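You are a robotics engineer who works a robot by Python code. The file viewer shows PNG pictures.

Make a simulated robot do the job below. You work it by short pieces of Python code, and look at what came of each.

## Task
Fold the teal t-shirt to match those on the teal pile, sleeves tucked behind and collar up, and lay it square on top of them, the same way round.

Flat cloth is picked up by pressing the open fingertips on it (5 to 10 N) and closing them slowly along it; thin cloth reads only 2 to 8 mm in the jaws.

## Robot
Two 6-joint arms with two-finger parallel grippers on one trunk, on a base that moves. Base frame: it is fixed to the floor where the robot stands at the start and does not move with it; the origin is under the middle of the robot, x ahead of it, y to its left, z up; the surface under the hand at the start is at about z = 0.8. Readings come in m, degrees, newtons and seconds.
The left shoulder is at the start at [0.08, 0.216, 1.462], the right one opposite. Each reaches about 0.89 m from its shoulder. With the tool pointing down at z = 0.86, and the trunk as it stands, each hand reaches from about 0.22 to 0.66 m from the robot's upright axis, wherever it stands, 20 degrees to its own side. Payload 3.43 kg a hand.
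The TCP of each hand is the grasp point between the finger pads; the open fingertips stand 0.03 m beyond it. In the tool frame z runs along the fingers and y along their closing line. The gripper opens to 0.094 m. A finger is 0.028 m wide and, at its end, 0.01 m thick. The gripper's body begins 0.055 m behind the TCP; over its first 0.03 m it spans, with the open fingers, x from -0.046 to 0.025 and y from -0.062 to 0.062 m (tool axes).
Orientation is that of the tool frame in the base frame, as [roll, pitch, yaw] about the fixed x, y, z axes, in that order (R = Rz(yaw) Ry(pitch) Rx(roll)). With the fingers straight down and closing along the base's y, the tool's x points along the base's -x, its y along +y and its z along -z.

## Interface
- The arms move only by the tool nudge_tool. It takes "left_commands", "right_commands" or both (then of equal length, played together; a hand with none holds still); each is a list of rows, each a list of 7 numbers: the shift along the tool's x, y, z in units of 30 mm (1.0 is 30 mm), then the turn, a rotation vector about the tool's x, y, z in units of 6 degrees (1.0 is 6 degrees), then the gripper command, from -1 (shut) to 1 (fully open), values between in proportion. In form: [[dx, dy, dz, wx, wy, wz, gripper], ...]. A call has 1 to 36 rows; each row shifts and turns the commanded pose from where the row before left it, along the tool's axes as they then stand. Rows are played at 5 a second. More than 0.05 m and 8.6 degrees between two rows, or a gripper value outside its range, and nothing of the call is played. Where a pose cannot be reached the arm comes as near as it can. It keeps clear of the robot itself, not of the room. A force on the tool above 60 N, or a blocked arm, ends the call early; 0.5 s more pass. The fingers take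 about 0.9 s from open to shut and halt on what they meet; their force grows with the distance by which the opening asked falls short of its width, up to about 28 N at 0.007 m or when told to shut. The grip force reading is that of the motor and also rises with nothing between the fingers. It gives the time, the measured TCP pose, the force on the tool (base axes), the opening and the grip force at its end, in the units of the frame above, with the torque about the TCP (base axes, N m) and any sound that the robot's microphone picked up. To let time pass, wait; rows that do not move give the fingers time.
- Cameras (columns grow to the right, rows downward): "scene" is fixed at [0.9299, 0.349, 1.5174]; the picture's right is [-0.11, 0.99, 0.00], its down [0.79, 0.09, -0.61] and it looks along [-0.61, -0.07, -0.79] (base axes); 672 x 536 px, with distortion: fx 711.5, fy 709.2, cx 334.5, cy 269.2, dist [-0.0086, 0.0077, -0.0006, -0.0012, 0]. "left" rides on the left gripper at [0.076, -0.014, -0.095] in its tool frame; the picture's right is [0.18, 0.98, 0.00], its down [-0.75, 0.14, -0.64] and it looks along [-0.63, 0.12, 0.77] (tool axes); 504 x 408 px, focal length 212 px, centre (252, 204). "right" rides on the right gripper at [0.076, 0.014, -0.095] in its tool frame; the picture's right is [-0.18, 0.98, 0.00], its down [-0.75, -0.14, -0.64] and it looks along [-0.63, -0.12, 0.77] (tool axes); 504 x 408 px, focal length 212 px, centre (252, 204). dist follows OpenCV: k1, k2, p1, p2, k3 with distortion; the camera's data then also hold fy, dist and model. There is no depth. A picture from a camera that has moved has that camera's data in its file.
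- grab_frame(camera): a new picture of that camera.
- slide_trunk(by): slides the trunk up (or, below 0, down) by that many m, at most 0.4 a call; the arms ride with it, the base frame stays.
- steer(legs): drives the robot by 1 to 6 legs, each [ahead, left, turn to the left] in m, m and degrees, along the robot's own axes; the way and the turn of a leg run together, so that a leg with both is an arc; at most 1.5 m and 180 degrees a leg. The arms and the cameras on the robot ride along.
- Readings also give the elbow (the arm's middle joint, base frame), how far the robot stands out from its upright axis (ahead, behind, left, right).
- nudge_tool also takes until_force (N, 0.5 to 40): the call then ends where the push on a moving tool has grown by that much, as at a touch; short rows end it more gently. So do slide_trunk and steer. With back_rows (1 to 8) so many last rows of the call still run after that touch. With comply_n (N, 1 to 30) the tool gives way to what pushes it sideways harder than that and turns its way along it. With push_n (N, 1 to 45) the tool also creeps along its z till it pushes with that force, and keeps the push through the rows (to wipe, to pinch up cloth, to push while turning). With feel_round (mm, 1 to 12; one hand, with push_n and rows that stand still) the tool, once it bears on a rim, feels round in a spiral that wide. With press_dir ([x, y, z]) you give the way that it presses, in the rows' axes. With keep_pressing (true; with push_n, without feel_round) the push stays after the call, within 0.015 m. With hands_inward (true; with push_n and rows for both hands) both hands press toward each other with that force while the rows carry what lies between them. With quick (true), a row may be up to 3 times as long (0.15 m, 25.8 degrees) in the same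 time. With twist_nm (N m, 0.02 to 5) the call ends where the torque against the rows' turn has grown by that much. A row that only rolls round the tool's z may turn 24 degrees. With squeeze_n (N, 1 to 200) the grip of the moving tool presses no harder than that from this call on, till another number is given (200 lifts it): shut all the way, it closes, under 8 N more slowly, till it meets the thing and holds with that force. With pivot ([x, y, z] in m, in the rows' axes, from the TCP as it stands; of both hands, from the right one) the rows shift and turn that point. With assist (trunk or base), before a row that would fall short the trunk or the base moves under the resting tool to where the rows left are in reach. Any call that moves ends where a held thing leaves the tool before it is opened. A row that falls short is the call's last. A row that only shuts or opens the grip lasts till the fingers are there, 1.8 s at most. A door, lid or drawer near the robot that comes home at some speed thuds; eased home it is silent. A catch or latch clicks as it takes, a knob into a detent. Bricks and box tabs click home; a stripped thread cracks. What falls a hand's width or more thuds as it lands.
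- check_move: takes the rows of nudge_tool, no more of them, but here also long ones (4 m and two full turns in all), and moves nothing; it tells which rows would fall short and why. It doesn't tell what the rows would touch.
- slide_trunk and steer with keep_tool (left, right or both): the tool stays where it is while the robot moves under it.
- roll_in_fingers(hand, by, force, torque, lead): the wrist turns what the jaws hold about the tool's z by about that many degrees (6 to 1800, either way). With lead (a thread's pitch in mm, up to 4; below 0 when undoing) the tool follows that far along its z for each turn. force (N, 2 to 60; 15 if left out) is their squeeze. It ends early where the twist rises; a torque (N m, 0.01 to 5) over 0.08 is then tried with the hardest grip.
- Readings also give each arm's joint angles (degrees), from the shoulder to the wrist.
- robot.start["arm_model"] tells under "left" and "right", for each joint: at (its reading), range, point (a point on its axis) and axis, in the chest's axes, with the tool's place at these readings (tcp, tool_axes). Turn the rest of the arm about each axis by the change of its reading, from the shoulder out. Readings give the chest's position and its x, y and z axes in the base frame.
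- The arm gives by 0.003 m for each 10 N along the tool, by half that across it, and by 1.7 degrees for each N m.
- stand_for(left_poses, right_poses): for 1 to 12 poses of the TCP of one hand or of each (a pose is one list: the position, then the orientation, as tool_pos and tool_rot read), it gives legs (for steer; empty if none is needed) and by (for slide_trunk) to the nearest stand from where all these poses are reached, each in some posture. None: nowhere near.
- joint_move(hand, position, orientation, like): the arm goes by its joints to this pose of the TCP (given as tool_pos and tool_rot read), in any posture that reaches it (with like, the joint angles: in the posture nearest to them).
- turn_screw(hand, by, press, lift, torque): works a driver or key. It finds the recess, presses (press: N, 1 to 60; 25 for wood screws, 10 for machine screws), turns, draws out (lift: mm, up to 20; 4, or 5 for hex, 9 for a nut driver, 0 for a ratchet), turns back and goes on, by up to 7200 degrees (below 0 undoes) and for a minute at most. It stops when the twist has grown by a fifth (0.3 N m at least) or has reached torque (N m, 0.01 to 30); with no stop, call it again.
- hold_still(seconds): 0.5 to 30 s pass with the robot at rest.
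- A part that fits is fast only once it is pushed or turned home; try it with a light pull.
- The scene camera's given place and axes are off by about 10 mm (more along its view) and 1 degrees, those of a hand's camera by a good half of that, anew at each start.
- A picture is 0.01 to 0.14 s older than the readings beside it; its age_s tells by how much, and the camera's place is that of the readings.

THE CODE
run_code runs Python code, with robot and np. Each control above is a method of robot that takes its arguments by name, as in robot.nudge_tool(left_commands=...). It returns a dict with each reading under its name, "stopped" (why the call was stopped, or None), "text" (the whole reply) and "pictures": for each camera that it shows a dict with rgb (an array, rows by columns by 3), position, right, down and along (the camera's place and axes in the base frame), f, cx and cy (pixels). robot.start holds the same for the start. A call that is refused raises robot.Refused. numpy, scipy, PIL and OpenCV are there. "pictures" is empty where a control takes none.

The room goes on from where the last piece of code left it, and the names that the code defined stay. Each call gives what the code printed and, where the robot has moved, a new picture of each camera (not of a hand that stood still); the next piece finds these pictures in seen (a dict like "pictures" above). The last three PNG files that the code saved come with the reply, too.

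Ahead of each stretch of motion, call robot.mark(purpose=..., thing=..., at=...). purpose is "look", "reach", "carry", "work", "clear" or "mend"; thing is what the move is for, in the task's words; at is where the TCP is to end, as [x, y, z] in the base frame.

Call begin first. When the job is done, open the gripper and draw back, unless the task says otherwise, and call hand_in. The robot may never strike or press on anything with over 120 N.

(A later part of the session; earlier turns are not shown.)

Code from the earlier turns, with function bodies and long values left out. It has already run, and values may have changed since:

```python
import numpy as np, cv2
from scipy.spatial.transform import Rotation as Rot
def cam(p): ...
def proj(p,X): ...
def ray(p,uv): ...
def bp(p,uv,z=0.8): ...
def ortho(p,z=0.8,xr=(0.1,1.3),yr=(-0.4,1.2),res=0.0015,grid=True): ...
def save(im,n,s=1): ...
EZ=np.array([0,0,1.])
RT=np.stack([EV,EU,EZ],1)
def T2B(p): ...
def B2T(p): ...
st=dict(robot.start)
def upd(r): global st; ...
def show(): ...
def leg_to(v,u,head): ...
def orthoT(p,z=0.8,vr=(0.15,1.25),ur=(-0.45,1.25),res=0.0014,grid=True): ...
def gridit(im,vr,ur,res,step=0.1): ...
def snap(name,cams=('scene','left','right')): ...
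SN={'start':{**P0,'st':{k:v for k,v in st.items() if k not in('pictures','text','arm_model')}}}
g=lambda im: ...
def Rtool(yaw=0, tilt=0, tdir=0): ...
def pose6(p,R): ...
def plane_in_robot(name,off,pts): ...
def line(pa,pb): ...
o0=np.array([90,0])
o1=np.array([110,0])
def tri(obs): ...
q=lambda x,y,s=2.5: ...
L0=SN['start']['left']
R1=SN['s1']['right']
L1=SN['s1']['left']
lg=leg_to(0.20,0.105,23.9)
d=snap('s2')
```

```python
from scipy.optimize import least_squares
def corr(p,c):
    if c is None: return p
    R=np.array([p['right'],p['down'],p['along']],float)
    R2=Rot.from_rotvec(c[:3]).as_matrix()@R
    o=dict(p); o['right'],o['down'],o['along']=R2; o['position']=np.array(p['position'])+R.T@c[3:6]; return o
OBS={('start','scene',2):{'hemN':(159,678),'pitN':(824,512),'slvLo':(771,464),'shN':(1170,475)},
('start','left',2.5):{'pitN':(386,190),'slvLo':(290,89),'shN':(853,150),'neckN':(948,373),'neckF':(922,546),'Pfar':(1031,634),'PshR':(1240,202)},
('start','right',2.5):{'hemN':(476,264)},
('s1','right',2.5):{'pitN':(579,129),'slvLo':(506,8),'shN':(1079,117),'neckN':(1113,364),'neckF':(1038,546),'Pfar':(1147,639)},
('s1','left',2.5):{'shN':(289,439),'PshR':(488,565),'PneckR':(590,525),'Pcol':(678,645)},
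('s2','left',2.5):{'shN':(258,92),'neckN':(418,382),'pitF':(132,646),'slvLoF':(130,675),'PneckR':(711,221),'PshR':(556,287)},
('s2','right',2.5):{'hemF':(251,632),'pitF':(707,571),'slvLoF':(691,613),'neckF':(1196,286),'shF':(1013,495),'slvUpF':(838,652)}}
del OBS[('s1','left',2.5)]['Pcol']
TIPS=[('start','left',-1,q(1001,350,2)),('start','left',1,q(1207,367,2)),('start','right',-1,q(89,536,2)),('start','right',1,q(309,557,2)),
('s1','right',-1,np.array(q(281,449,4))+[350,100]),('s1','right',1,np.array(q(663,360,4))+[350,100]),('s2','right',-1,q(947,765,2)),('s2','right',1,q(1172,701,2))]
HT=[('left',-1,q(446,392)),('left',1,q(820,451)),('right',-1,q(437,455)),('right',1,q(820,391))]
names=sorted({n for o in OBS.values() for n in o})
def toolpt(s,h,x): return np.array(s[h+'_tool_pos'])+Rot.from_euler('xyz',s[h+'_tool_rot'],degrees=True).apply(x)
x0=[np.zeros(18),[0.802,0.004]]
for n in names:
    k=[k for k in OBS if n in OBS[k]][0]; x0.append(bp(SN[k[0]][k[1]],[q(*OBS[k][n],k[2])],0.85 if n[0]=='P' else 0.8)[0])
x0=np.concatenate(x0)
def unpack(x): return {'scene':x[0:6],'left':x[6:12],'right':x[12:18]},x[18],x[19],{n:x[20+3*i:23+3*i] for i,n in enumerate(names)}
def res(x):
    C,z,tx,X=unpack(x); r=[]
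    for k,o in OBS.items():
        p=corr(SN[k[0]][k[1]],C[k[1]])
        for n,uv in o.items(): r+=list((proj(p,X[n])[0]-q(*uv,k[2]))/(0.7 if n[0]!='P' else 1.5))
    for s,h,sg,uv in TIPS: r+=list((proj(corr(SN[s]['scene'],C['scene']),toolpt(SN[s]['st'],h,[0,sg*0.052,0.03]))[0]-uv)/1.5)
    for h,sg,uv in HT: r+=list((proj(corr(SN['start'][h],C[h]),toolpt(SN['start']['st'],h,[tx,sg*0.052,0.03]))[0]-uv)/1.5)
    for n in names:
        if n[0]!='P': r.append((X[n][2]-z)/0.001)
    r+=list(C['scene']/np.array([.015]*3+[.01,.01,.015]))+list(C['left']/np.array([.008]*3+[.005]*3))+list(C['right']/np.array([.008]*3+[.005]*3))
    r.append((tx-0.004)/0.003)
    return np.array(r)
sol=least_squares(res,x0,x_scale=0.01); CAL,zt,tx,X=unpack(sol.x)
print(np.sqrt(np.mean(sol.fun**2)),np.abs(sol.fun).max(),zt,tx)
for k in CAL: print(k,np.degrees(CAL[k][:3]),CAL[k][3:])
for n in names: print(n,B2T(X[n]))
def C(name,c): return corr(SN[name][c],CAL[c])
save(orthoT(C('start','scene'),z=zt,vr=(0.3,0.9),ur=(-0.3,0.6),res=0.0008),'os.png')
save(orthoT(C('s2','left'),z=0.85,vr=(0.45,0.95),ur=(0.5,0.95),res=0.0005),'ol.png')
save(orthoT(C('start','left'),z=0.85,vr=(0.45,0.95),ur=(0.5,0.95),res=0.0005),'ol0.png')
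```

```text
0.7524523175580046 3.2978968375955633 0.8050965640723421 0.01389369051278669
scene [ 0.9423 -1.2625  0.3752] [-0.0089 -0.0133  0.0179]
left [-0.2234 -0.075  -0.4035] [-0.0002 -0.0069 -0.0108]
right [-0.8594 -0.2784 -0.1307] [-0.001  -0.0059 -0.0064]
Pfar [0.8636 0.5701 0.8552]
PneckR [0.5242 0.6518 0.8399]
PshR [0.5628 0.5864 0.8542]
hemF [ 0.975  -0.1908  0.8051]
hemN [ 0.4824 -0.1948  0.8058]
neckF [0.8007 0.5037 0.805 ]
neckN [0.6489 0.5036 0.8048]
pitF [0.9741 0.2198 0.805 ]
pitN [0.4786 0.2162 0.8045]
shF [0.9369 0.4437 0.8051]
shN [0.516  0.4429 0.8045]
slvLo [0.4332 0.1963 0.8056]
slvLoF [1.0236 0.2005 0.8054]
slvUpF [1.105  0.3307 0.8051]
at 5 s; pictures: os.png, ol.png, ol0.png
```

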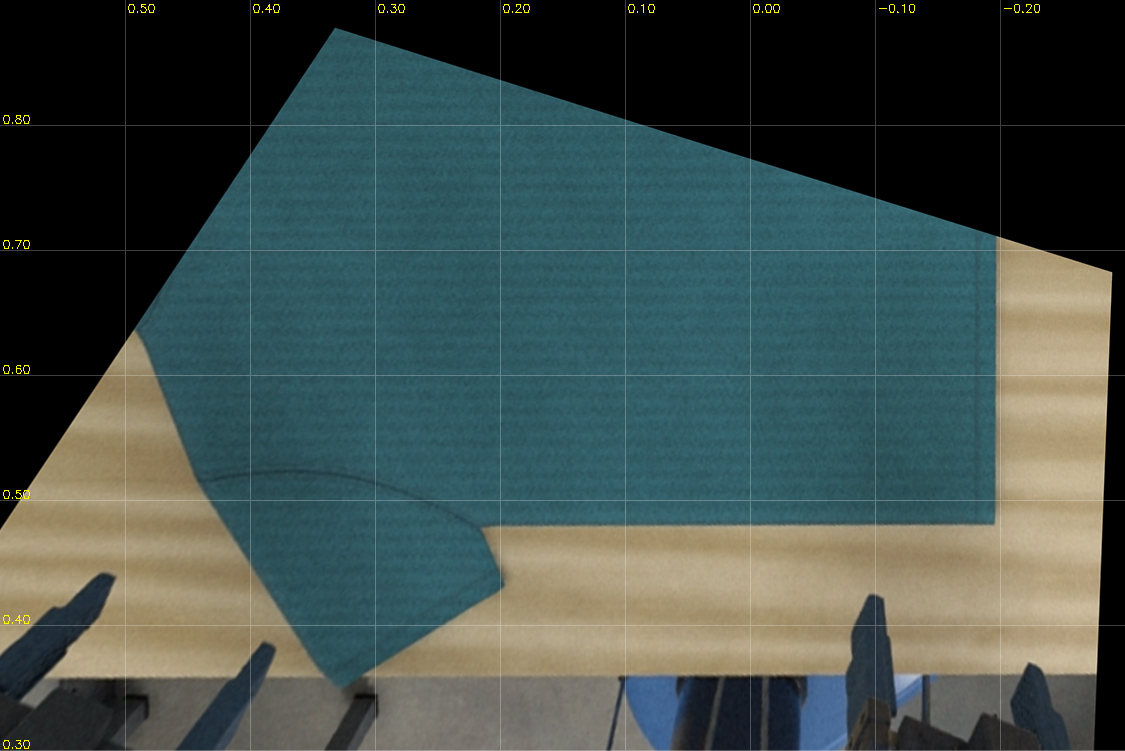

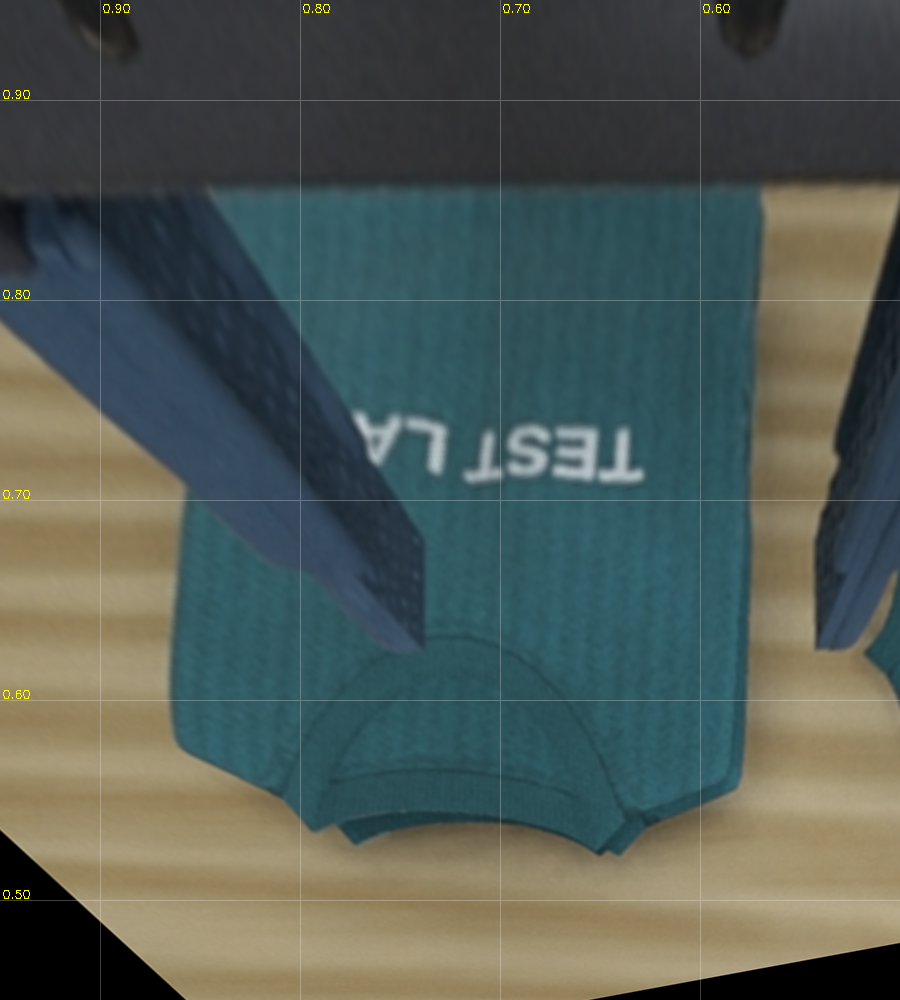

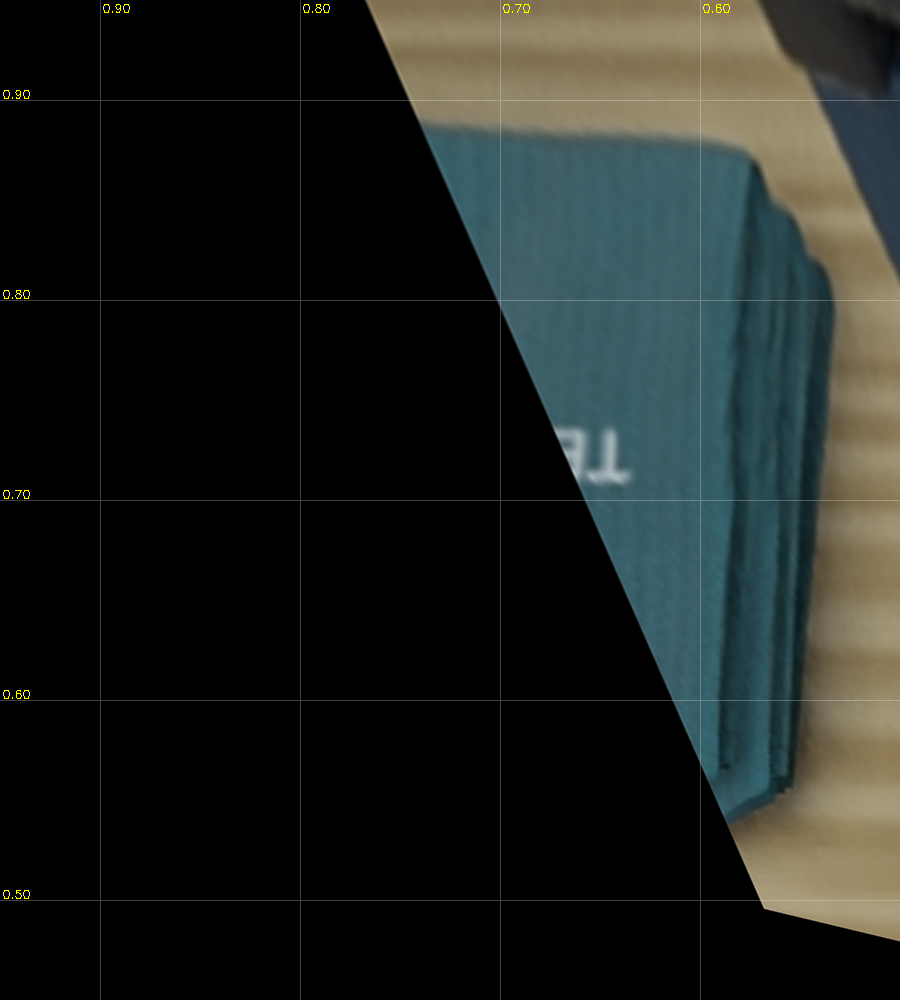

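```python
def res(x):
    C_,z,tx,X=unpack(x); r=[]
    for k,o in OBS.items():
        p=corr(SN[k[0]][k[1]],C_[k[1]])
        for n,uv in o.items(): r+=list((proj(p,X[n])[0]-q(*uv,k[2]))/(0.7 if n[0]!='P' else 1.5))
    for s,h,sg,uv in TIPS: r+=list((proj(corr(SN[s]['scene'],C_['scene']),toolpt(SN[s]['st'],h,[-tx,sg*0.052,0.029]))[0]-uv)/1.5)
    for h,sg,uv in HT: r+=list((proj(corr(SN['start'][h],C_[h]),toolpt(SN['start']['st'],h,[tx,sg*0.052,0.029]))[0]-uv)/1.5)
    for n in names:
        if n[0]!='P': r.append((X[n][2]-z)/0.001)
    r+=list(C_['scene']/np.array([.015]*3+[.01,.01,.015]))+list(C_['left']/np.array([.008]*3+[.005]*3))+list(C_['right']/np.array([.008]*3+[.005]*3))
    r.append((tx-0.014)/0.002)
    return np.array(r)
sol=least_squares(res,x0,x_scale=0.01); CAL,zt,tx,X=unpack(sol.x)
print(np.sqrt(np.mean(sol.fun**2)),np.abs(sol.fun).max(),zt,tx)
for k in CAL: print(k,np.degrees(CAL[k][:3]),CAL[k][3:])
for n in names: print(n,B2T(X[n]))
save(orthoT(C('start','scene'),z=zt,vr=(0.3,0.9),ur=(-0.3,0.6),res=0.0008),'os.png')
# simple arm model (table frame)
LU,LF=0.364,0.3197
def ik(h,p,R,base,cz):
    hd=np.radians(base[2]); Rb=Rot.from_euler('z',hd).as_matrix()
    sh=np.array([base[0],base[1],cz])+Rb@[0.08,0.216 if h=='left' else -0.216,0]
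    w=np.array(p)-0.205*R[:,2]; d=w-sh; r=np.hypot(d[0],d[1]); D=np.linalg.norm(d)
    yaw=np.degrees(np.arctan2(d[1],d[0])-hd)
    if D>LU+LF: return 'far by %.3f'%(D-LU-LF)
    flex=np.pi-np.arccos((LU**2+LF**2-D*D)/(2*LU*LF)); a=np.arctan2(r,-d[2])-np.arccos((LU**2+D*D-LF**2)/(2*LU*D))
    e=np.array([d[0]/r,d[1]/r,0]); el=sh+LU*(np.sin(a)*e-np.cos(a)*EZ)
    q2=np.degrees(a)-5.85;q4=np.degrees(flex)+12.5
    f=np.sin(np.radians(q2+q4))*e-np.cos(np.radians(q2+q4))*EZ
    q6=np.degrees(np.arccos(np.clip(f@R[:,2],-1,1)))
    return 'yaw %.0f q2 %.0f q4 %.0f q6 %.0f D %.3f elbow %s'%(yaw,q2,q4,q6,D,el.round(3))
print(ik('left',B2T(st['left_tool_pos']),Rtool(),(0.196,0.104,0),1.4618))
b=(0.196,0.104,0)
for cz in (1.46,1.40):
  print('cz',cz)
  for h,p,t in (('left',(0.39,0.32,0.83),0),('left',(0.39,0.32,0.83),15),('left',(0.45,0.32,0.95),10),('left',(0.59,0.32,1.0),0),('left',(0.8,0.32,0.84),0),('right',(0.5,-0.17,0.83),0),('right',(0.59,-0.17,0.92),0),('right',(0.7,-0.17,0.84),0)):
    print(h,p,t,ik(h,p,Rtool(0,t),b,cz))
for cz in (1.25,1.2,1.15,1.1):
  print('cz',cz)
  for h,p,t in (('left',(1.05,0.32,0.83),35),('left',(1.05,0.32,0.83),45),('right',(0.95,-0.17,0.83),25),('right',(0.95,-0.17,0.83),35)):
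    print(h,p,t,ik(h,p,Rtool(0,t),b,cz))
```

```text
0.4354653870376726 1.4272849422401184 0.8009722543107223 0.01203127850747701
scene [ 0.467  -0.5362  0.3235] [0.0013 0.0004 0.0074]
left [-0.0855 -0.1814 -0.4105] [-0.0008 -0.0057 -0.0071]
right [-0.5198 -0.0089  0.0881] [ 0.0001 -0.0045 -0.0041]
Pfar [0.871  0.5717 0.8518]
PneckR [0.5279 0.6524 0.8384]
PshR [0.5669 0.5869 0.8514]
hemF [ 0.9872 -0.2026  0.801 ]
hemN [ 0.4864 -0.2008  0.8009]
neckF [0.8062 0.5041 0.8012]
neckN [0.6541 0.5039 0.8008]
pitF [0.9826 0.2181 0.801 ]
pitN [0.4828 0.2145 0.8004]
shF [0.9438 0.4444 0.801 ]
shN [0.5205 0.4427 0.8005]
slvLo [0.4369 0.1944 0.8016]
slvLoF [1.033  0.1985 0.8014]
slvUpF [1.1159 0.3309 0.801 ]
yaw 46 q2 13 q4 102 q6 115 D 0.486 elbow [0.356 0.404 1.117]
cz 1.46
left (0.39, 0.32, 0.83) 0 yaw 0 q2 -36 q4 113 q6 76 D 0.440 elbow [0.09  0.32  1.147]
left (0.39, 0.32, 0.83) 15 yaw 0 q2 -44 q4 113 q6 55 D 0.436 elbow [0.052 0.32  1.173]
left (0.45, 0.32, 0.95) 10 yaw 0 q2 -36 q4 134 q6 88 D 0.338 elbow [0.095 0.32  1.144]
left (0.59, 0.32, 1.0) 0 yaw 0 q2 -4 q4 120 q6 117 D 0.405 elbow [0.289 0.32  1.096]
left (0.8, 0.32, 0.84) 0 yaw 0 q2 34 q4 37 q6 71 D 0.668 elbow [0.511 0.32  1.182]
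right (0.5, -0.17, 0.83) 0 yaw -15 q2 -19 q4 103 q6 84 D 0.484 elbow [ 0.198 -0.092  1.105]
right (0.59, -0.17, 0.92) 0 yaw -10 q2 -6 q4 108 q6 102 D 0.463 elbow [ 0.277 -0.112  1.096]
right (0.7, -0.17, 0.84) 0 yaw -8 q2 13 q4 71 q6 84 D 0.596 elbow [ 0.391 -0.128  1.115]
cz 1.4
left (0.39, 0.32, 0.83) 0 yaw 0 q2 -39 q4 125 q6 86 D 0.382 elbow [0.076 0.32  1.096]
left (0.39, 0.32, 0.83) 15 yaw 0 q2 -48 q4 126 q6 63 D 0.377 elbow [0.033 0.32  1.129]
left (0.45, 0.32, 0.95) 10 yaw 0 q2 -34 q4 144 q6 100 D 0.284 elbow [0.103 0.32  1.08 ]
left (0.59, 0.32, 1.0) 0 yaw 0 q2 1 q4 127 q6 128 D 0.370 elbow [0.317 0.32  1.038]
left (0.8, 0.32, 0.84) 0 yaw 0 q2 29 q4 57 q6 86 D 0.633 elbow [0.485 0.32  1.102]
right (0.5, -0.17, 0.83) 0 yaw -15 q2 -20 q4 114 q6 95 D 0.432 elbow [ 0.191 -0.09   1.047]
right (0.59, -0.17, 0.92) 0 yaw -10 q2 -4 q4 117 q6 113 D 0.421 elbow [ 0.288 -0.114  1.036]
right (0.7, -0.17, 0.84) 0 yaw -8 q2 11 q4 84 q6 95 D 0.556 elbow [ 0.383 -0.127  1.052]
cz 1.25
left (1.05, 0.32, 0.83) 35 far by 0.019
left (1.05, 0.32, 0.83) 45 far by 0.003
right (0.95, -0.17, 0.83) 25 yaw -6 q2 42 q4 56 q6 73 D 0.635 elbow [ 0.545 -0.139  1.007]
right (0.95, -0.17, 0.83) 35 yaw -6 q2 35 q4 65 q6 66 D 0.614 elbow [ 0.515 -0.137  0.977]
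cz 1.2
left (1.05, 0.32, 0.83) 35 far by 0.003
left (1.05, 0.32, 0.83) 45 yaw 0 q2 53 q4 37 q6 45 D 0.668 elbow [0.587 0.32  1.012]
right (0.95, -0.17, 0.83) 25 yaw -6 q2 43 q4 63 q6 82 D 0.618 elbow [ 0.55  -0.139  0.962]
right (0.95, -0.17, 0.83) 35 yaw -6 q2 37 q4 72 q6 74 D 0.595 elbow [ 0.521 -0.138  0.932]
cz 1.15
left (1.05, 0.32, 0.83) 35 yaw 0 q2 62 q4 32 q6 59 D 0.674 elbow [0.613 0.32  1.013]
left (1.05, 0.32, 0.83) 45 yaw 0 q2 52 q4 47 q6 55 D 0.653 elbow [0.586 0.32  0.959]
right (0.95, -0.17, 0.83) 25 yaw -6 q2 46 q4 68 q6 89 D 0.605 elbow [ 0.559 -0.14   0.923]
right (0.95, -0.17, 0.83) 35 yaw -6 q2 39 q4 77 q6 81 D 0.580 elbow [ 0.532 -0.139  0.893]
cz 1.1
left (1.05, 0.32, 0.83) 35 yaw 0 q2 63 q4 40 q6 67 D 0.664 elbow [0.614 0.32  0.966]
left (1.05, 0.32, 0.83) 45 yaw 0 q2 54 q4 53 q6 62 D 0.641 elbow [0.591 0.32  0.917]
right (0.95, -0.17, 0.83) 25 yaw -6 q2 49 q4 71 q6 95 D 0.596 elbow [ 0.571 -0.141  0.889]
right (0.95, -0.17, 0.83) 35 yaw -6 q2 42 q4 80 q6 88 D 0.569 elbow [ 0.546 -0.14   0.858]
at 5 s; pictures: os.png
```

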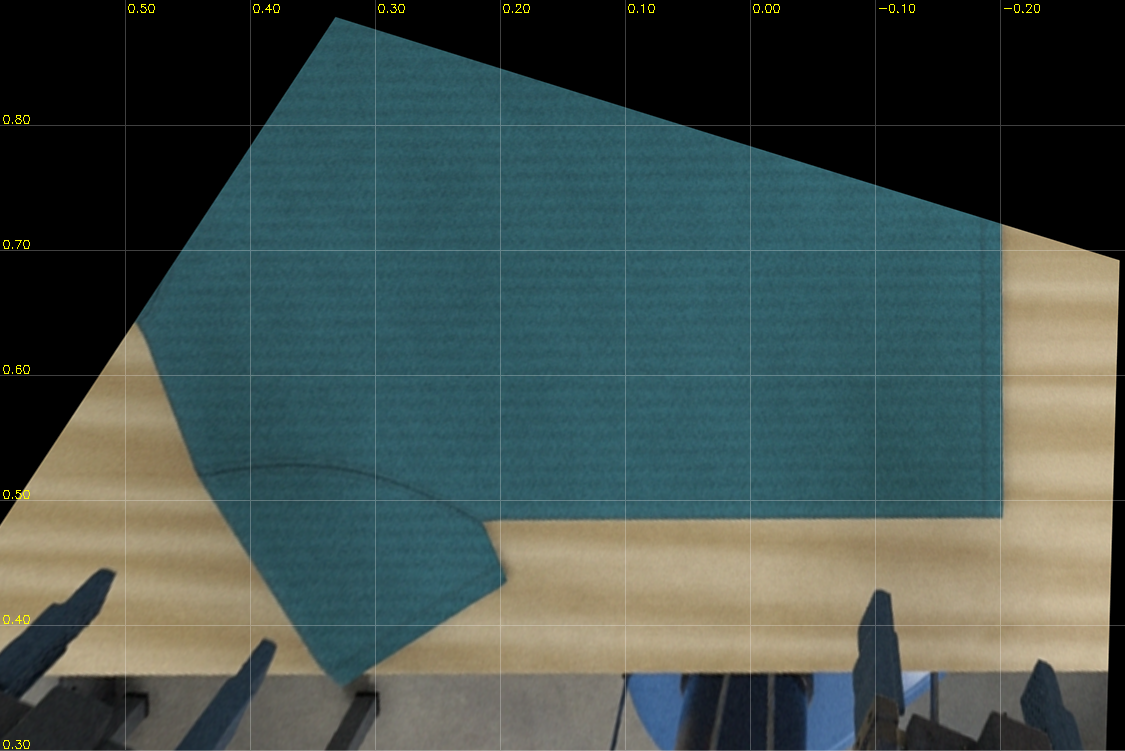

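```python
from scipy.spatial.transform import Slerp
from scipy.interpolate import PchipInterpolator, CubicSpline
def cur(h): return B2T(st[h+'_tool_pos']), RT.T@Rot.from_euler('xyz',st[h+'_tool_rot'],degrees=True).as_matrix()
def G(w): return float(np.clip(2*w/0.094-1,-1,1))
def rows(h,traj,start=None):
    p,R=start or cur(h); out=[]
    for P,Rn,w in traj:
        d=R.T@(np.array(P)-p); rv=Rot.from_matrix(R.T@Rn).as_rotvec()
        out.append([float(x) for x in d/0.03]+[float(x) for x in np.degrees(rv)/6]+[G(w)]); p=np.array(P);R=Rn
    return out
def ease(n):
    t=np.arange(1,n+1)/n; return 0.6*(3*t**2-2*t**3)+0.4*t
def bez(pts,s):
    pts=[np.array(p,float) for p in pts]
    while len(pts)>1: pts=[a*(1-s)+b*s for a,b in zip(pts[:-1],pts[1:])]
    return pts[0]
def path(h,ctrl,R1,w1,n,w0=None,start=None,rs=(0,1),ws=(0,1)):
    p0,R0=start or cur(h); w0=st[h+'_width'] if w0 is None else w0
    sl=Slerp([0,1],Rot.from_matrix([R0,R1])); f=lambda s,a:float(np.clip((s-a[0])/(a[1]-a[0]),0,1))
    return [(bez([p0]+list(ctrl),s),sl(f(s,rs)).as_matrix(),w0+(w1-w0)*f(s,ws)) for s in ease(n)]
def args(tl,tr):
    a={}
    if tl is not None: a['left_commands']=rows('left',tl)
    if tr is not None: a['right_commands']=rows('right',tr)
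    return a
def check(tl=None,tr=None):
    a=args(tl,tr)
    for k,v in a.items():
        v=np.array(v); print(k,len(v),'max step %.3f m %.1f deg'%(np.linalg.norm(v[:,:3],axis=1).max()*0.03,np.linalg.norm(v[:,3:6],axis=1).max()*6))
    t=robot.check_move(**a)['text']; print(t); return t
def go(tl=None,tr=None,**kw):
    r=upd(robot.nudge_tool(**args(tl,tr),**kw)); return r
tl=path('left',[(0.53,0.50,0.985),(0.395,0.315,0.93),(0.395,0.315,0.842)],Rtool(),0.046,14,ws=(0,0.6))
tr=path('right',[(0.66,0.05,1.0),(0.499,-0.164,0.95),(0.499,-0.164,0.842)],Rtool(),0.046,14,ws=(0,0.6))
check(tl,tr)
```

```text
left_commands 14 max step 0.044 m 0.0 deg
right_commands 14 max step 0.053 m 0.0 deg
left hand would fall short: row 7, 8, 9, 10, 11, 12, 13, 14 (row 7: the arm would meet the robot's body; short by 0.03 m and 0.0 degrees; another posture of the arm reaches the last pose; with assist the robot looks for a place from which the rows are in reach)
at 5 s; pictures: scene
```

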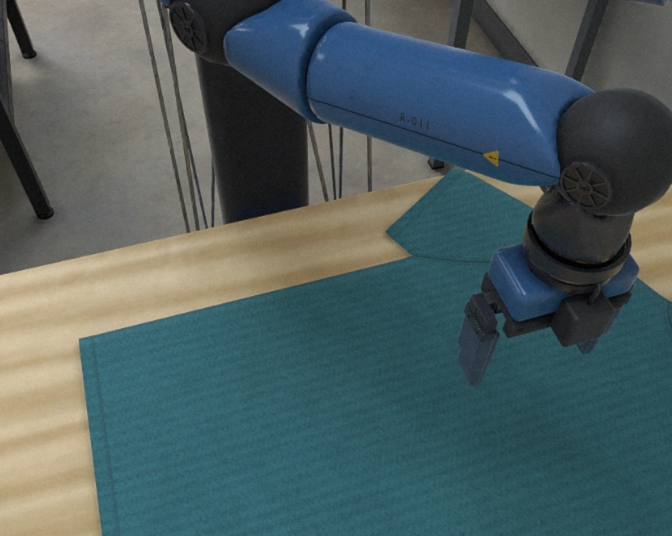

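```python
tl=path('left',[(0.57,0.36,0.99),(0.46,0.315,0.93),(0.395,0.315,0.90),(0.395,0.315,0.842)],Rtool(),0.046,16,ws=(0,0.6))
tr=path('right',[(0.66,0.05,1.0),(0.499,-0.164,0.95),(0.499,-0.164,0.842)],Rtool(),0.046,16,ws=(0,0.6))
check(tl,tr)
# the fold that would follow
def arc(p0,p1,H,n,R0,R1,w,Rm=None,du=0):
    p0=np.array(p0,float);p1=np.array(p1,float);out=[]
    sl=Slerp([0,1],Rot.from_matrix([R0,R1])) if Rm is None else Slerp([0,.5,1],Rot.from_matrix([R0,Rm,R1]))
    for s in ease(n):
        a=np.pi*s; p=p0+(p1-p0)*(1-np.cos(a))/2+EZ*H*np.sin(a)+np.array([0,du*np.sin(a),0])
        out.append((p,sl(min(s,1)).as_matrix(),w))
    return out
fl=arc((0.395,0.305,0.832),(0.755,0.31,0.85),0.135,18,Rtool(),Rtool(),0)
fr=arc((0.499,-0.143,0.832),(0.668,-0.143,0.85),0.06,18,Rtool(),Rtool(),0)
check(tl+fl,tr+fr)
```

```text
left_commands 16 max step 0.045 m 0.0 deg
right_commands 16 max step 0.047 m 0.0 deg
every row is in reach
left_commands 34 max step 0.045 m 0.0 deg
right_commands 34 max step 0.047 m 0.0 deg
every row is in reach
at 5 s; pictures: scene
```

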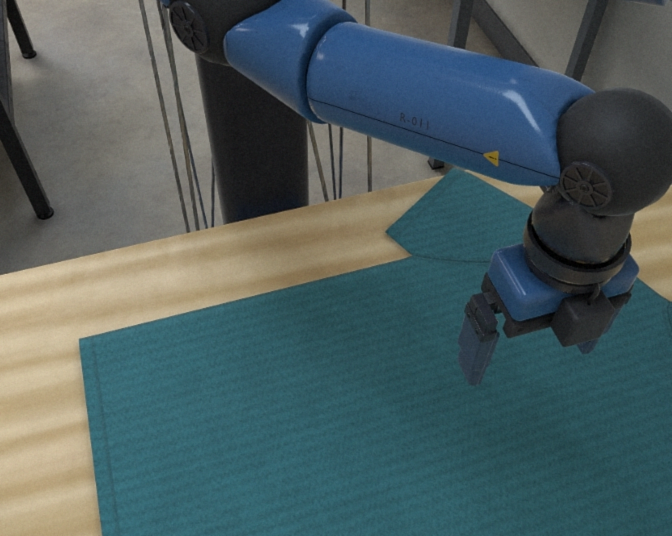

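```python
robot.mark(purpose='reach',thing='teal t-shirt, near sleeve and near hem corner',at=T2B([0.395,0.315,0.831]).tolist())
r=go(tl,tr); show()
d=snap('a1'); save(d['scene']['rgb'],'s.png',2)
```

```text
left T [0.396  0.3149 0.8416] z [-0. -0. -1.] y [-0.  1.  0.] F [0.0, 0.3, 0.3] w 0.045 gf 0.1 q [-2.1, -36.2, 0.0, 114.5, 0.0, -78.4, 2.2] elb [0.093 0.326 1.148]
right T [ 0.4998 -0.1643  0.8421] z [-0. -0. -1.] y [-0.  1. -0.] F [-0.2, -0.3, 1.5] w 0.0473 gf 0.1 q [13.1, -19.3, 0.0, 105.1, -0.2, -85.8, -13.2] elb [ 0.194 -0.093  1.108]
base T [0.1981 0.1025] 24.2 chest [0.1978 0.1038 1.4619] [-0.793, 0.047] out [0.35, 0.36, 0.35, 0.34] t 8.4
at 8 s; pictures: scene, right, left, s.png
```

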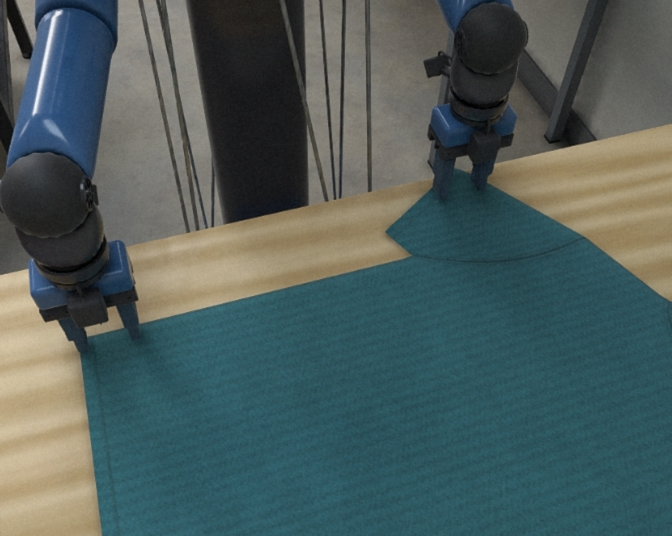

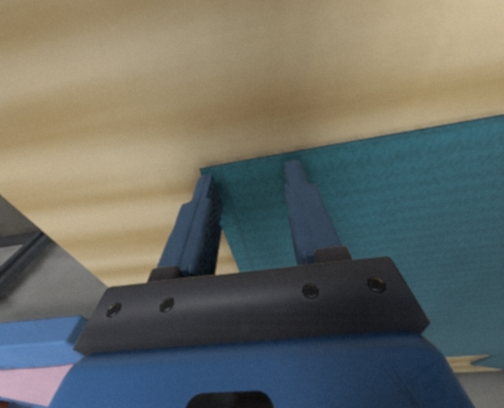

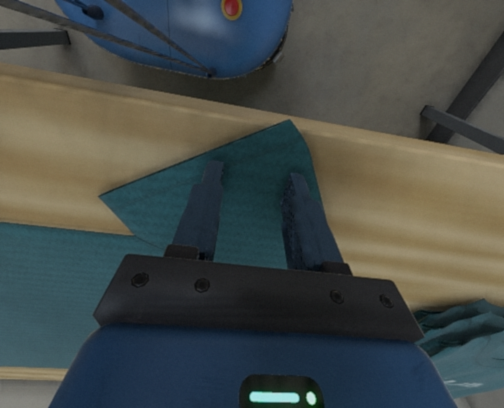

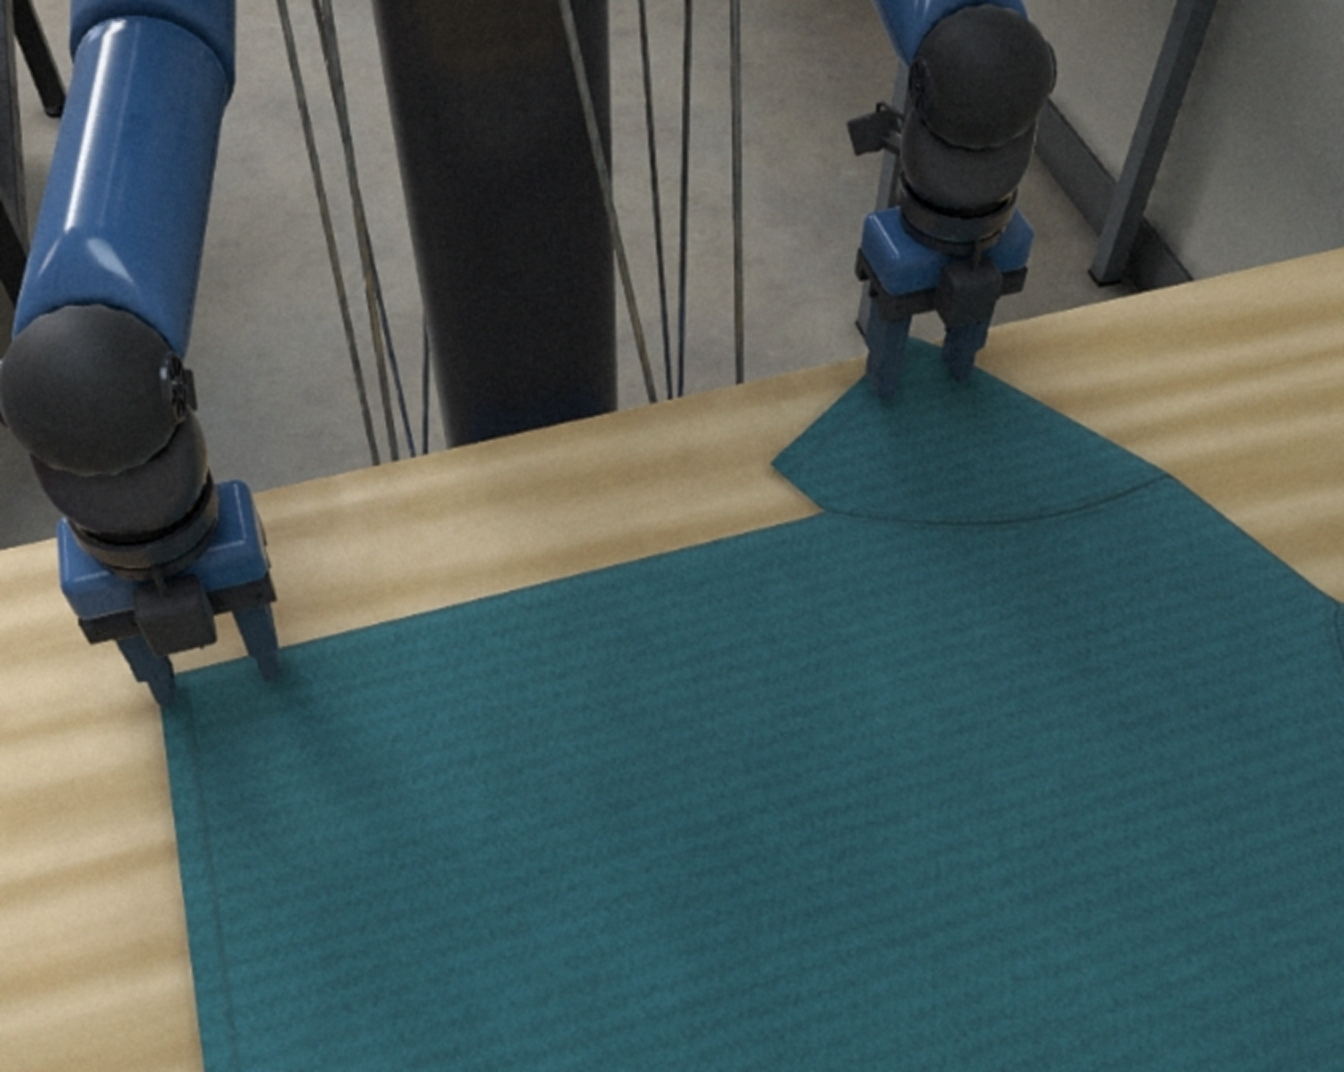

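```python
robot.mark(purpose='reach',thing='teal t-shirt, press on sleeve and hem corner',at=T2B([0.395,0.315,0.831]).tolist())
rw=[[0,0,0.12,0,0,0,G(0.046)]]*2+[[0,0,0,0,0,0,G(0.046)]]*3
r=upd(robot.nudge_tool(left_commands=rw,right_commands=rw,push_n=7)); print(r['text']); show()
```

```text
time_s: 10.0
left_tool_pos: [0.234, 0.4481, 0.8325]
left_tool_rot: [-180.0, -0.1, -156.1]
left_contact_force: [-1.0, -0.4, 6.1]
left_mean force: [-1.06, -0.37, 7.41]
left_wrist_torque: [0.13, 0.17, 0.22]
left_width: 0.045
left_finger_force: 0.0
left_joint angles: [-2.1, -35.7, 0.0, 112.5, 0.0, -76.9, 2.2]
left_elbow: [-0.044, 0.337, 1.146]
right_tool_pos: [0.5232, 0.0518, 0.8326]
right_tool_rot: [-179.8, 0.1, -156.0]
right_contact_force: [-0.9, -0.5, 6.1]
right_mean force: [-0.65, -0.48, 3.93]
right_wrist_torque: [-0.04, -0.16, 0.13]
right_width: 0.0455
right_finger_force: 0.7
right_joint angles: [13.2, -19.1, 0.0, 103.1, -0.2, -83.9, -13.3]
right_elbow: [0.217, -0.006, 1.108]
left joints allow a turn about the tool's z of: [170.0, -170.0]
right joints allow a turn about the tool's z of: [180.0, -160.0]
trunk travel left (down, up): [-0.793, 0.047]
robot x, y, heading: [0.1396, 0.174, 24.2]
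stands out: [0.35, 0.36, 0.35, 0.34]
chest position: [0.1376, 0.1747, 1.4619]
chest axes: [[0.9145, 0.4045, 0.0006], [-0.4045, 0.9145, -0.0001], [-0.0006, -0.0001, 1.0]]
left T [0.3955 0.3149 0.8325] z [-0. -0. -1.] y [-0.  1. -0.] F [-1.0, -0.4, 6.1] w 0.045 gf 0.0 q [-2.1, -35.7, 0.0, 112.5, 0.0, -76.9, 2.2] elb [0.096 0.326 1.146]
right T [ 0.4993 -0.1646  0.8326] z [ 0. -0. -1.] y [-0.  1. -0.] F [-0.9, -0.5, 6.1] w 0.0455 gf 0.7 q [13.2, -19.1, 0.0, 103.1, -0.2, -83.9, -13.3] elb [ 0.196 -0.093  1.108]
base T [0.1981 0.1025] 24.2 chest [0.1966 0.104  1.4619] [-0.793, 0.047] out [0.35, 0.36, 0.35, 0.34] t 10.0
at 10 s; pictures: scene, right, left
```

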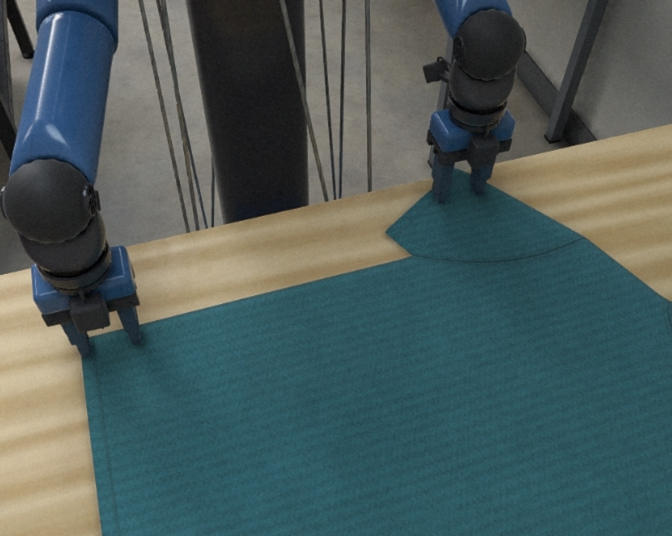

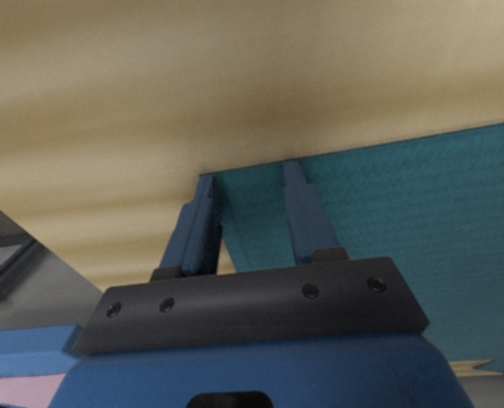

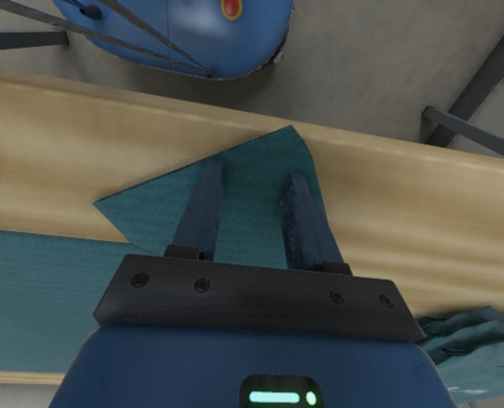

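```python
def pinch_rows(w0,frac,ws=None):
    # frac: share of the closing half-stroke that the hand shifts along its +y
    ws=ws or list(np.linspace(w0,0.012,int(round((w0-0.012)/0.0055))+1)[1:])+[0.0,0.0]
    out=[];prev=w0
    for w in ws:
        we=max(w,0.004); out.append([0,frac*(prev-we)/2/0.03,0,0,0,0,G(w)]); prev=we
    return out
robot.mark(purpose='reach',thing='teal t-shirt, pinch sleeve and hem corner',at=T2B([0.395,0.305,0.832]).tolist())
r=upd(robot.nudge_tool(left_commands=pinch_rows(0.0455,-0.5),right_commands=pinch_rows(0.0455,0.9),push_n=7)); show()
d=snap('a2'); save(d['scene']['rgb'],'s.png',2); save(d['left']['rgb'],'l.png',2); save(d['right']['rgb'],'r.png',2)
```

```text
left T [0.3956 0.3049 0.8325] z [ 0.01  0.   -1.  ] y [-0.  1.  0.] F [-1.3, 2.8, 7.7] w 0.0045 gf 8.6 q [-7.2, -35.8, 0.0, 112.5, -0.1, -76.5, 7.3] elb [0.097 0.342 1.146]
right T [ 0.5006 -0.1462  0.8326] z [-0.   -0.01 -1.  ] y [ 0.    1.   -0.01] F [0.7, -3.2, 7.4] w 0.004 gf 10.6 q [8.4, -19.4, 0.0, 103.3, -0.3, -83.9, -8.2] elb [ 0.192 -0.099  1.108]
base T [0.1981 0.1025] 24.2 chest [0.1966 0.104  1.4619] [-0.793, 0.047] out [0.35, 0.36, 0.35, 0.34] t 12.0
at 12 s; pictures: scene, right, left, s.png, l.png, r.png
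```

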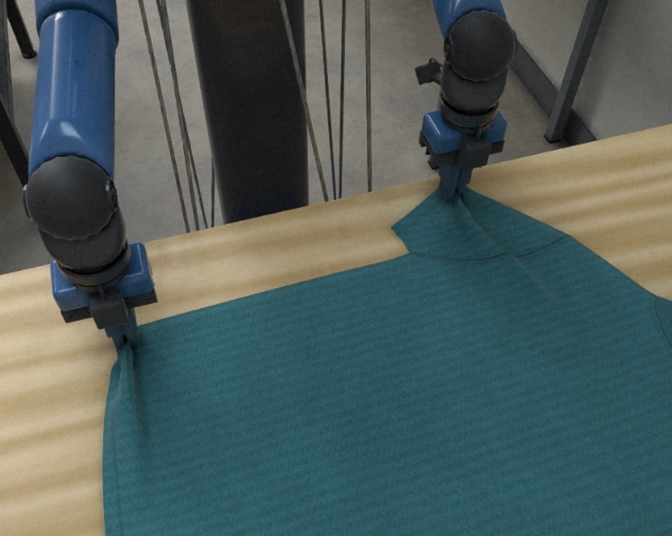

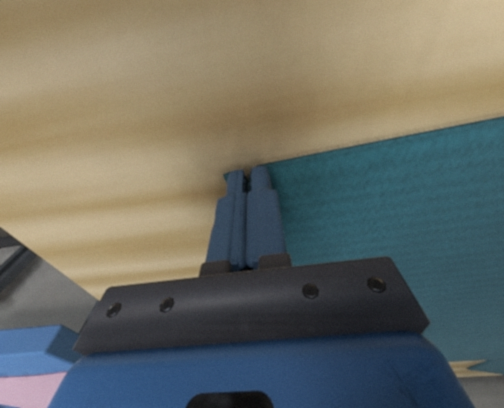

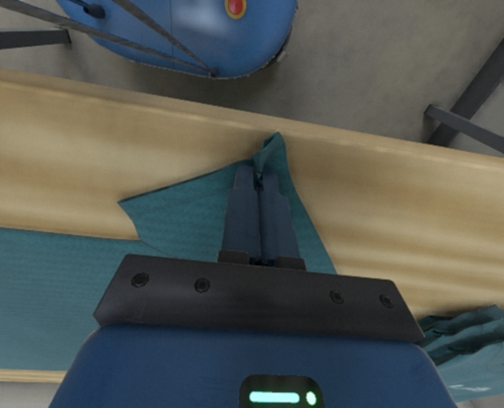

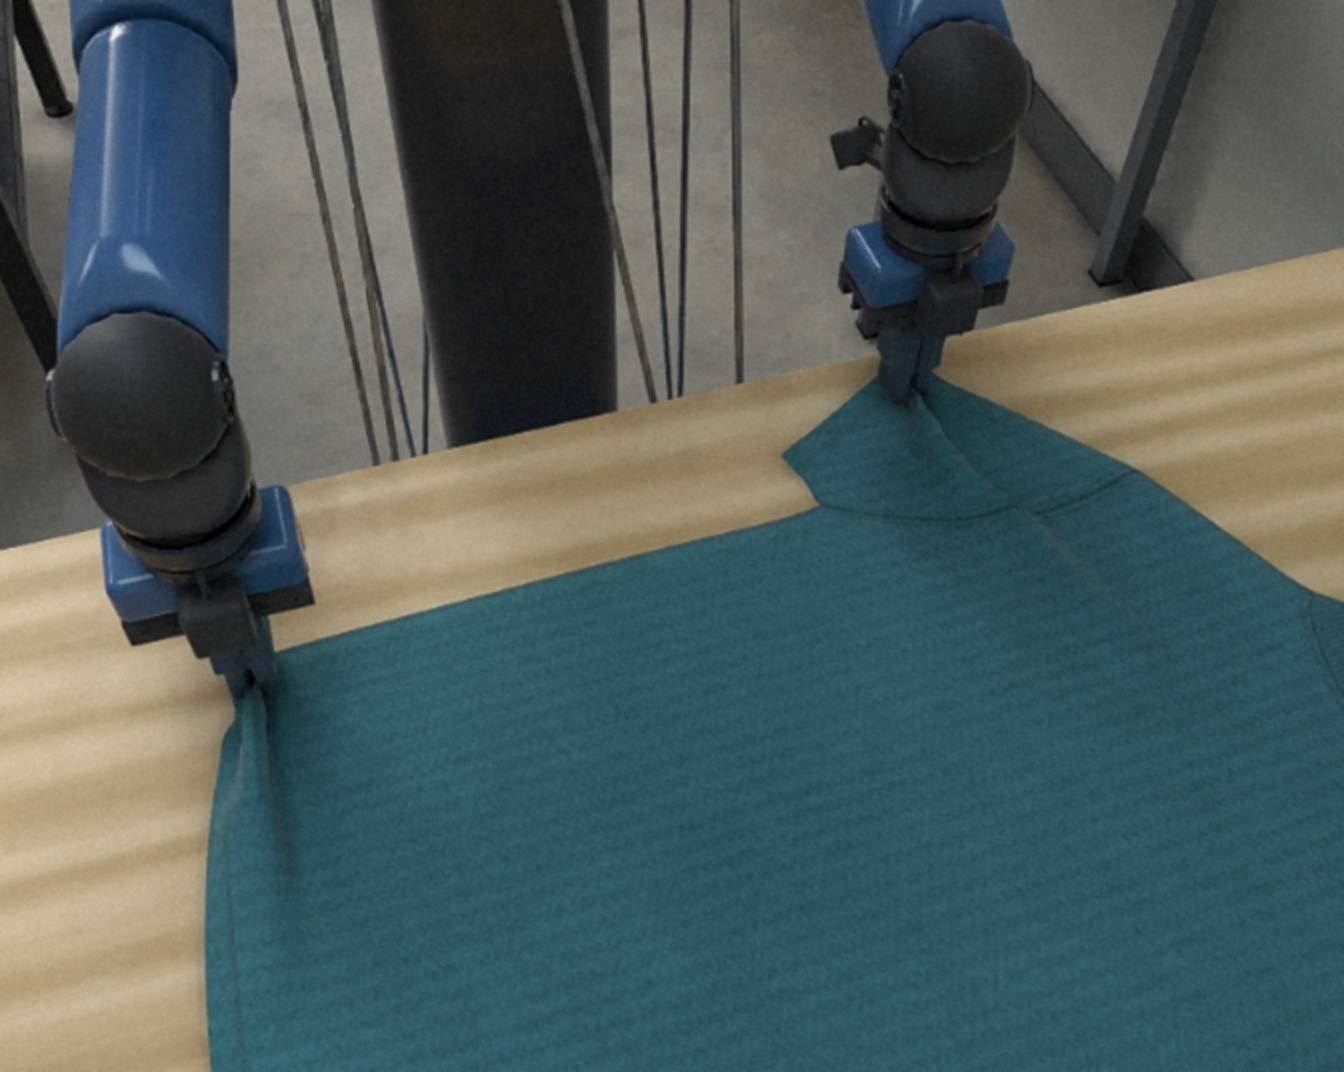

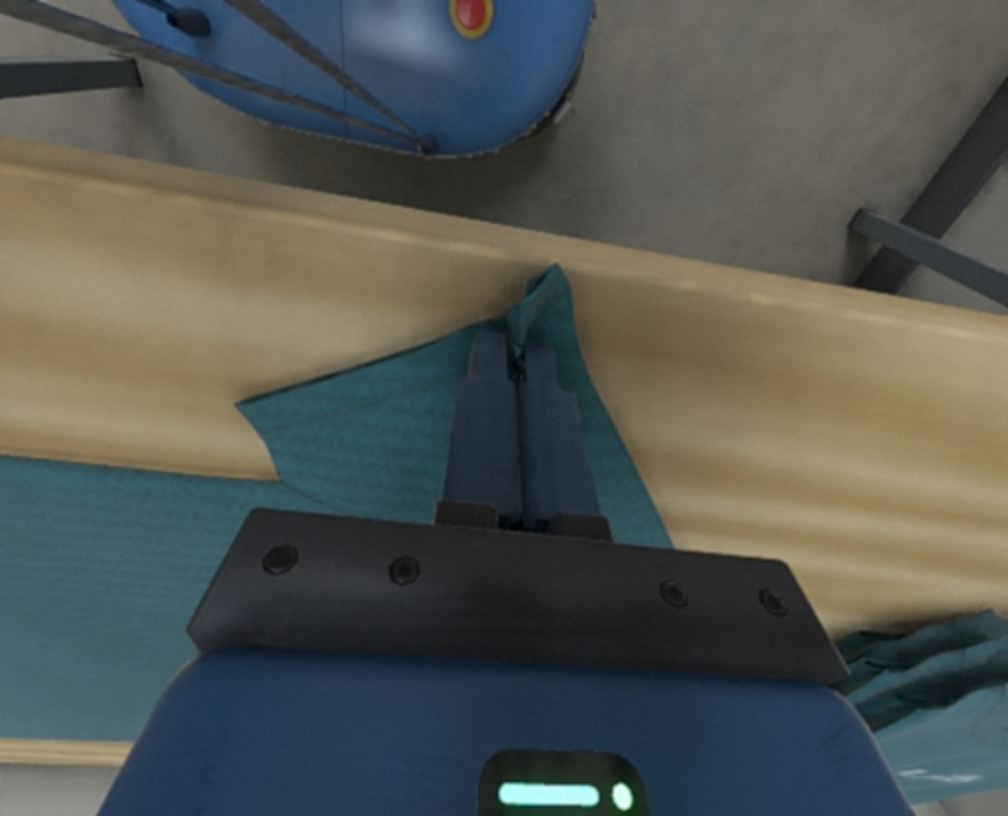

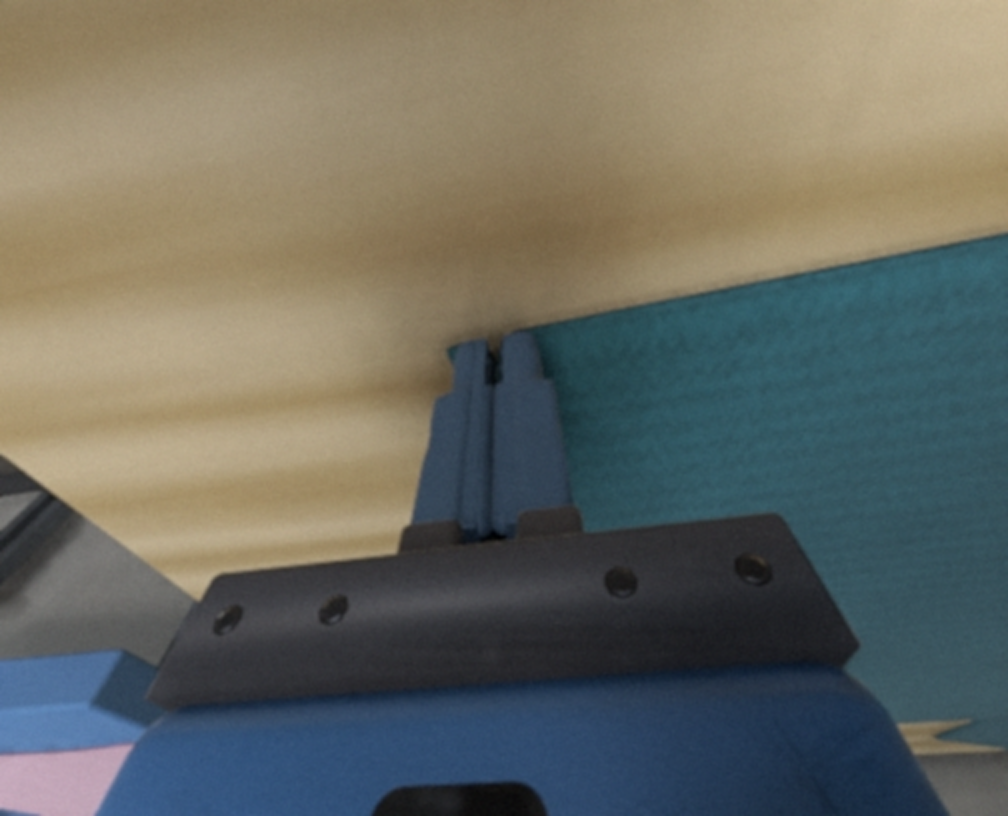

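```python
fl=arc(cur('left')[0],(0.752,0.315,0.85),0.145,20,Rtool(),Rtool(),0,du=0.004)
fr=arc(cur('right')[0],(0.668,-0.150,0.85),0.07,20,Rtool(),Rtool(),0,du=-0.002)
check(fl,fr)
robot.mark(purpose='work',thing='teal t-shirt, fold near side and sleeve over the back',at=T2B(fl[-1][0]).tolist())
r=go(fl[:11],fr[:11]); show()
d=snap('a3'); save(d['scene']['rgb'],'s.png',2)
```

```text
left_commands 20 max step 0.036 m 0.3 deg
right_commands 20 max step 0.017 m 0.4 deg
every row is in reach
left T [0.6107 0.3148 0.9825] z [-0.01 -0.01 -1.  ] y [-0.    1.   -0.01] F [0.7, 0.0, 0.2] w 0.0045 gf 7.8 q [-0.6, -1.4, 0.0, 114.2, 0.3, -113.2, 0.8] elb [0.306 0.32  1.099]
right T [ 0.5998 -0.1495  0.9088] z [-0.  0. -1.] y [-0.01  1.    0.  ] F [-2.5, -0.6, -1.2] w 0.004 gf 10.0 q [6.7, -4.9, 0.0, 104.4, 0.2, -99.6, -7.1] elb [ 0.284 -0.113  1.098]
base T [0.1981 0.1025] 24.2 chest [0.1969 0.1039 1.4618] [-0.793, 0.047] out [0.46, 0.36, 0.35, 0.34] t 14.9
at 15 s; pictures: scene, right, left, s.png
```

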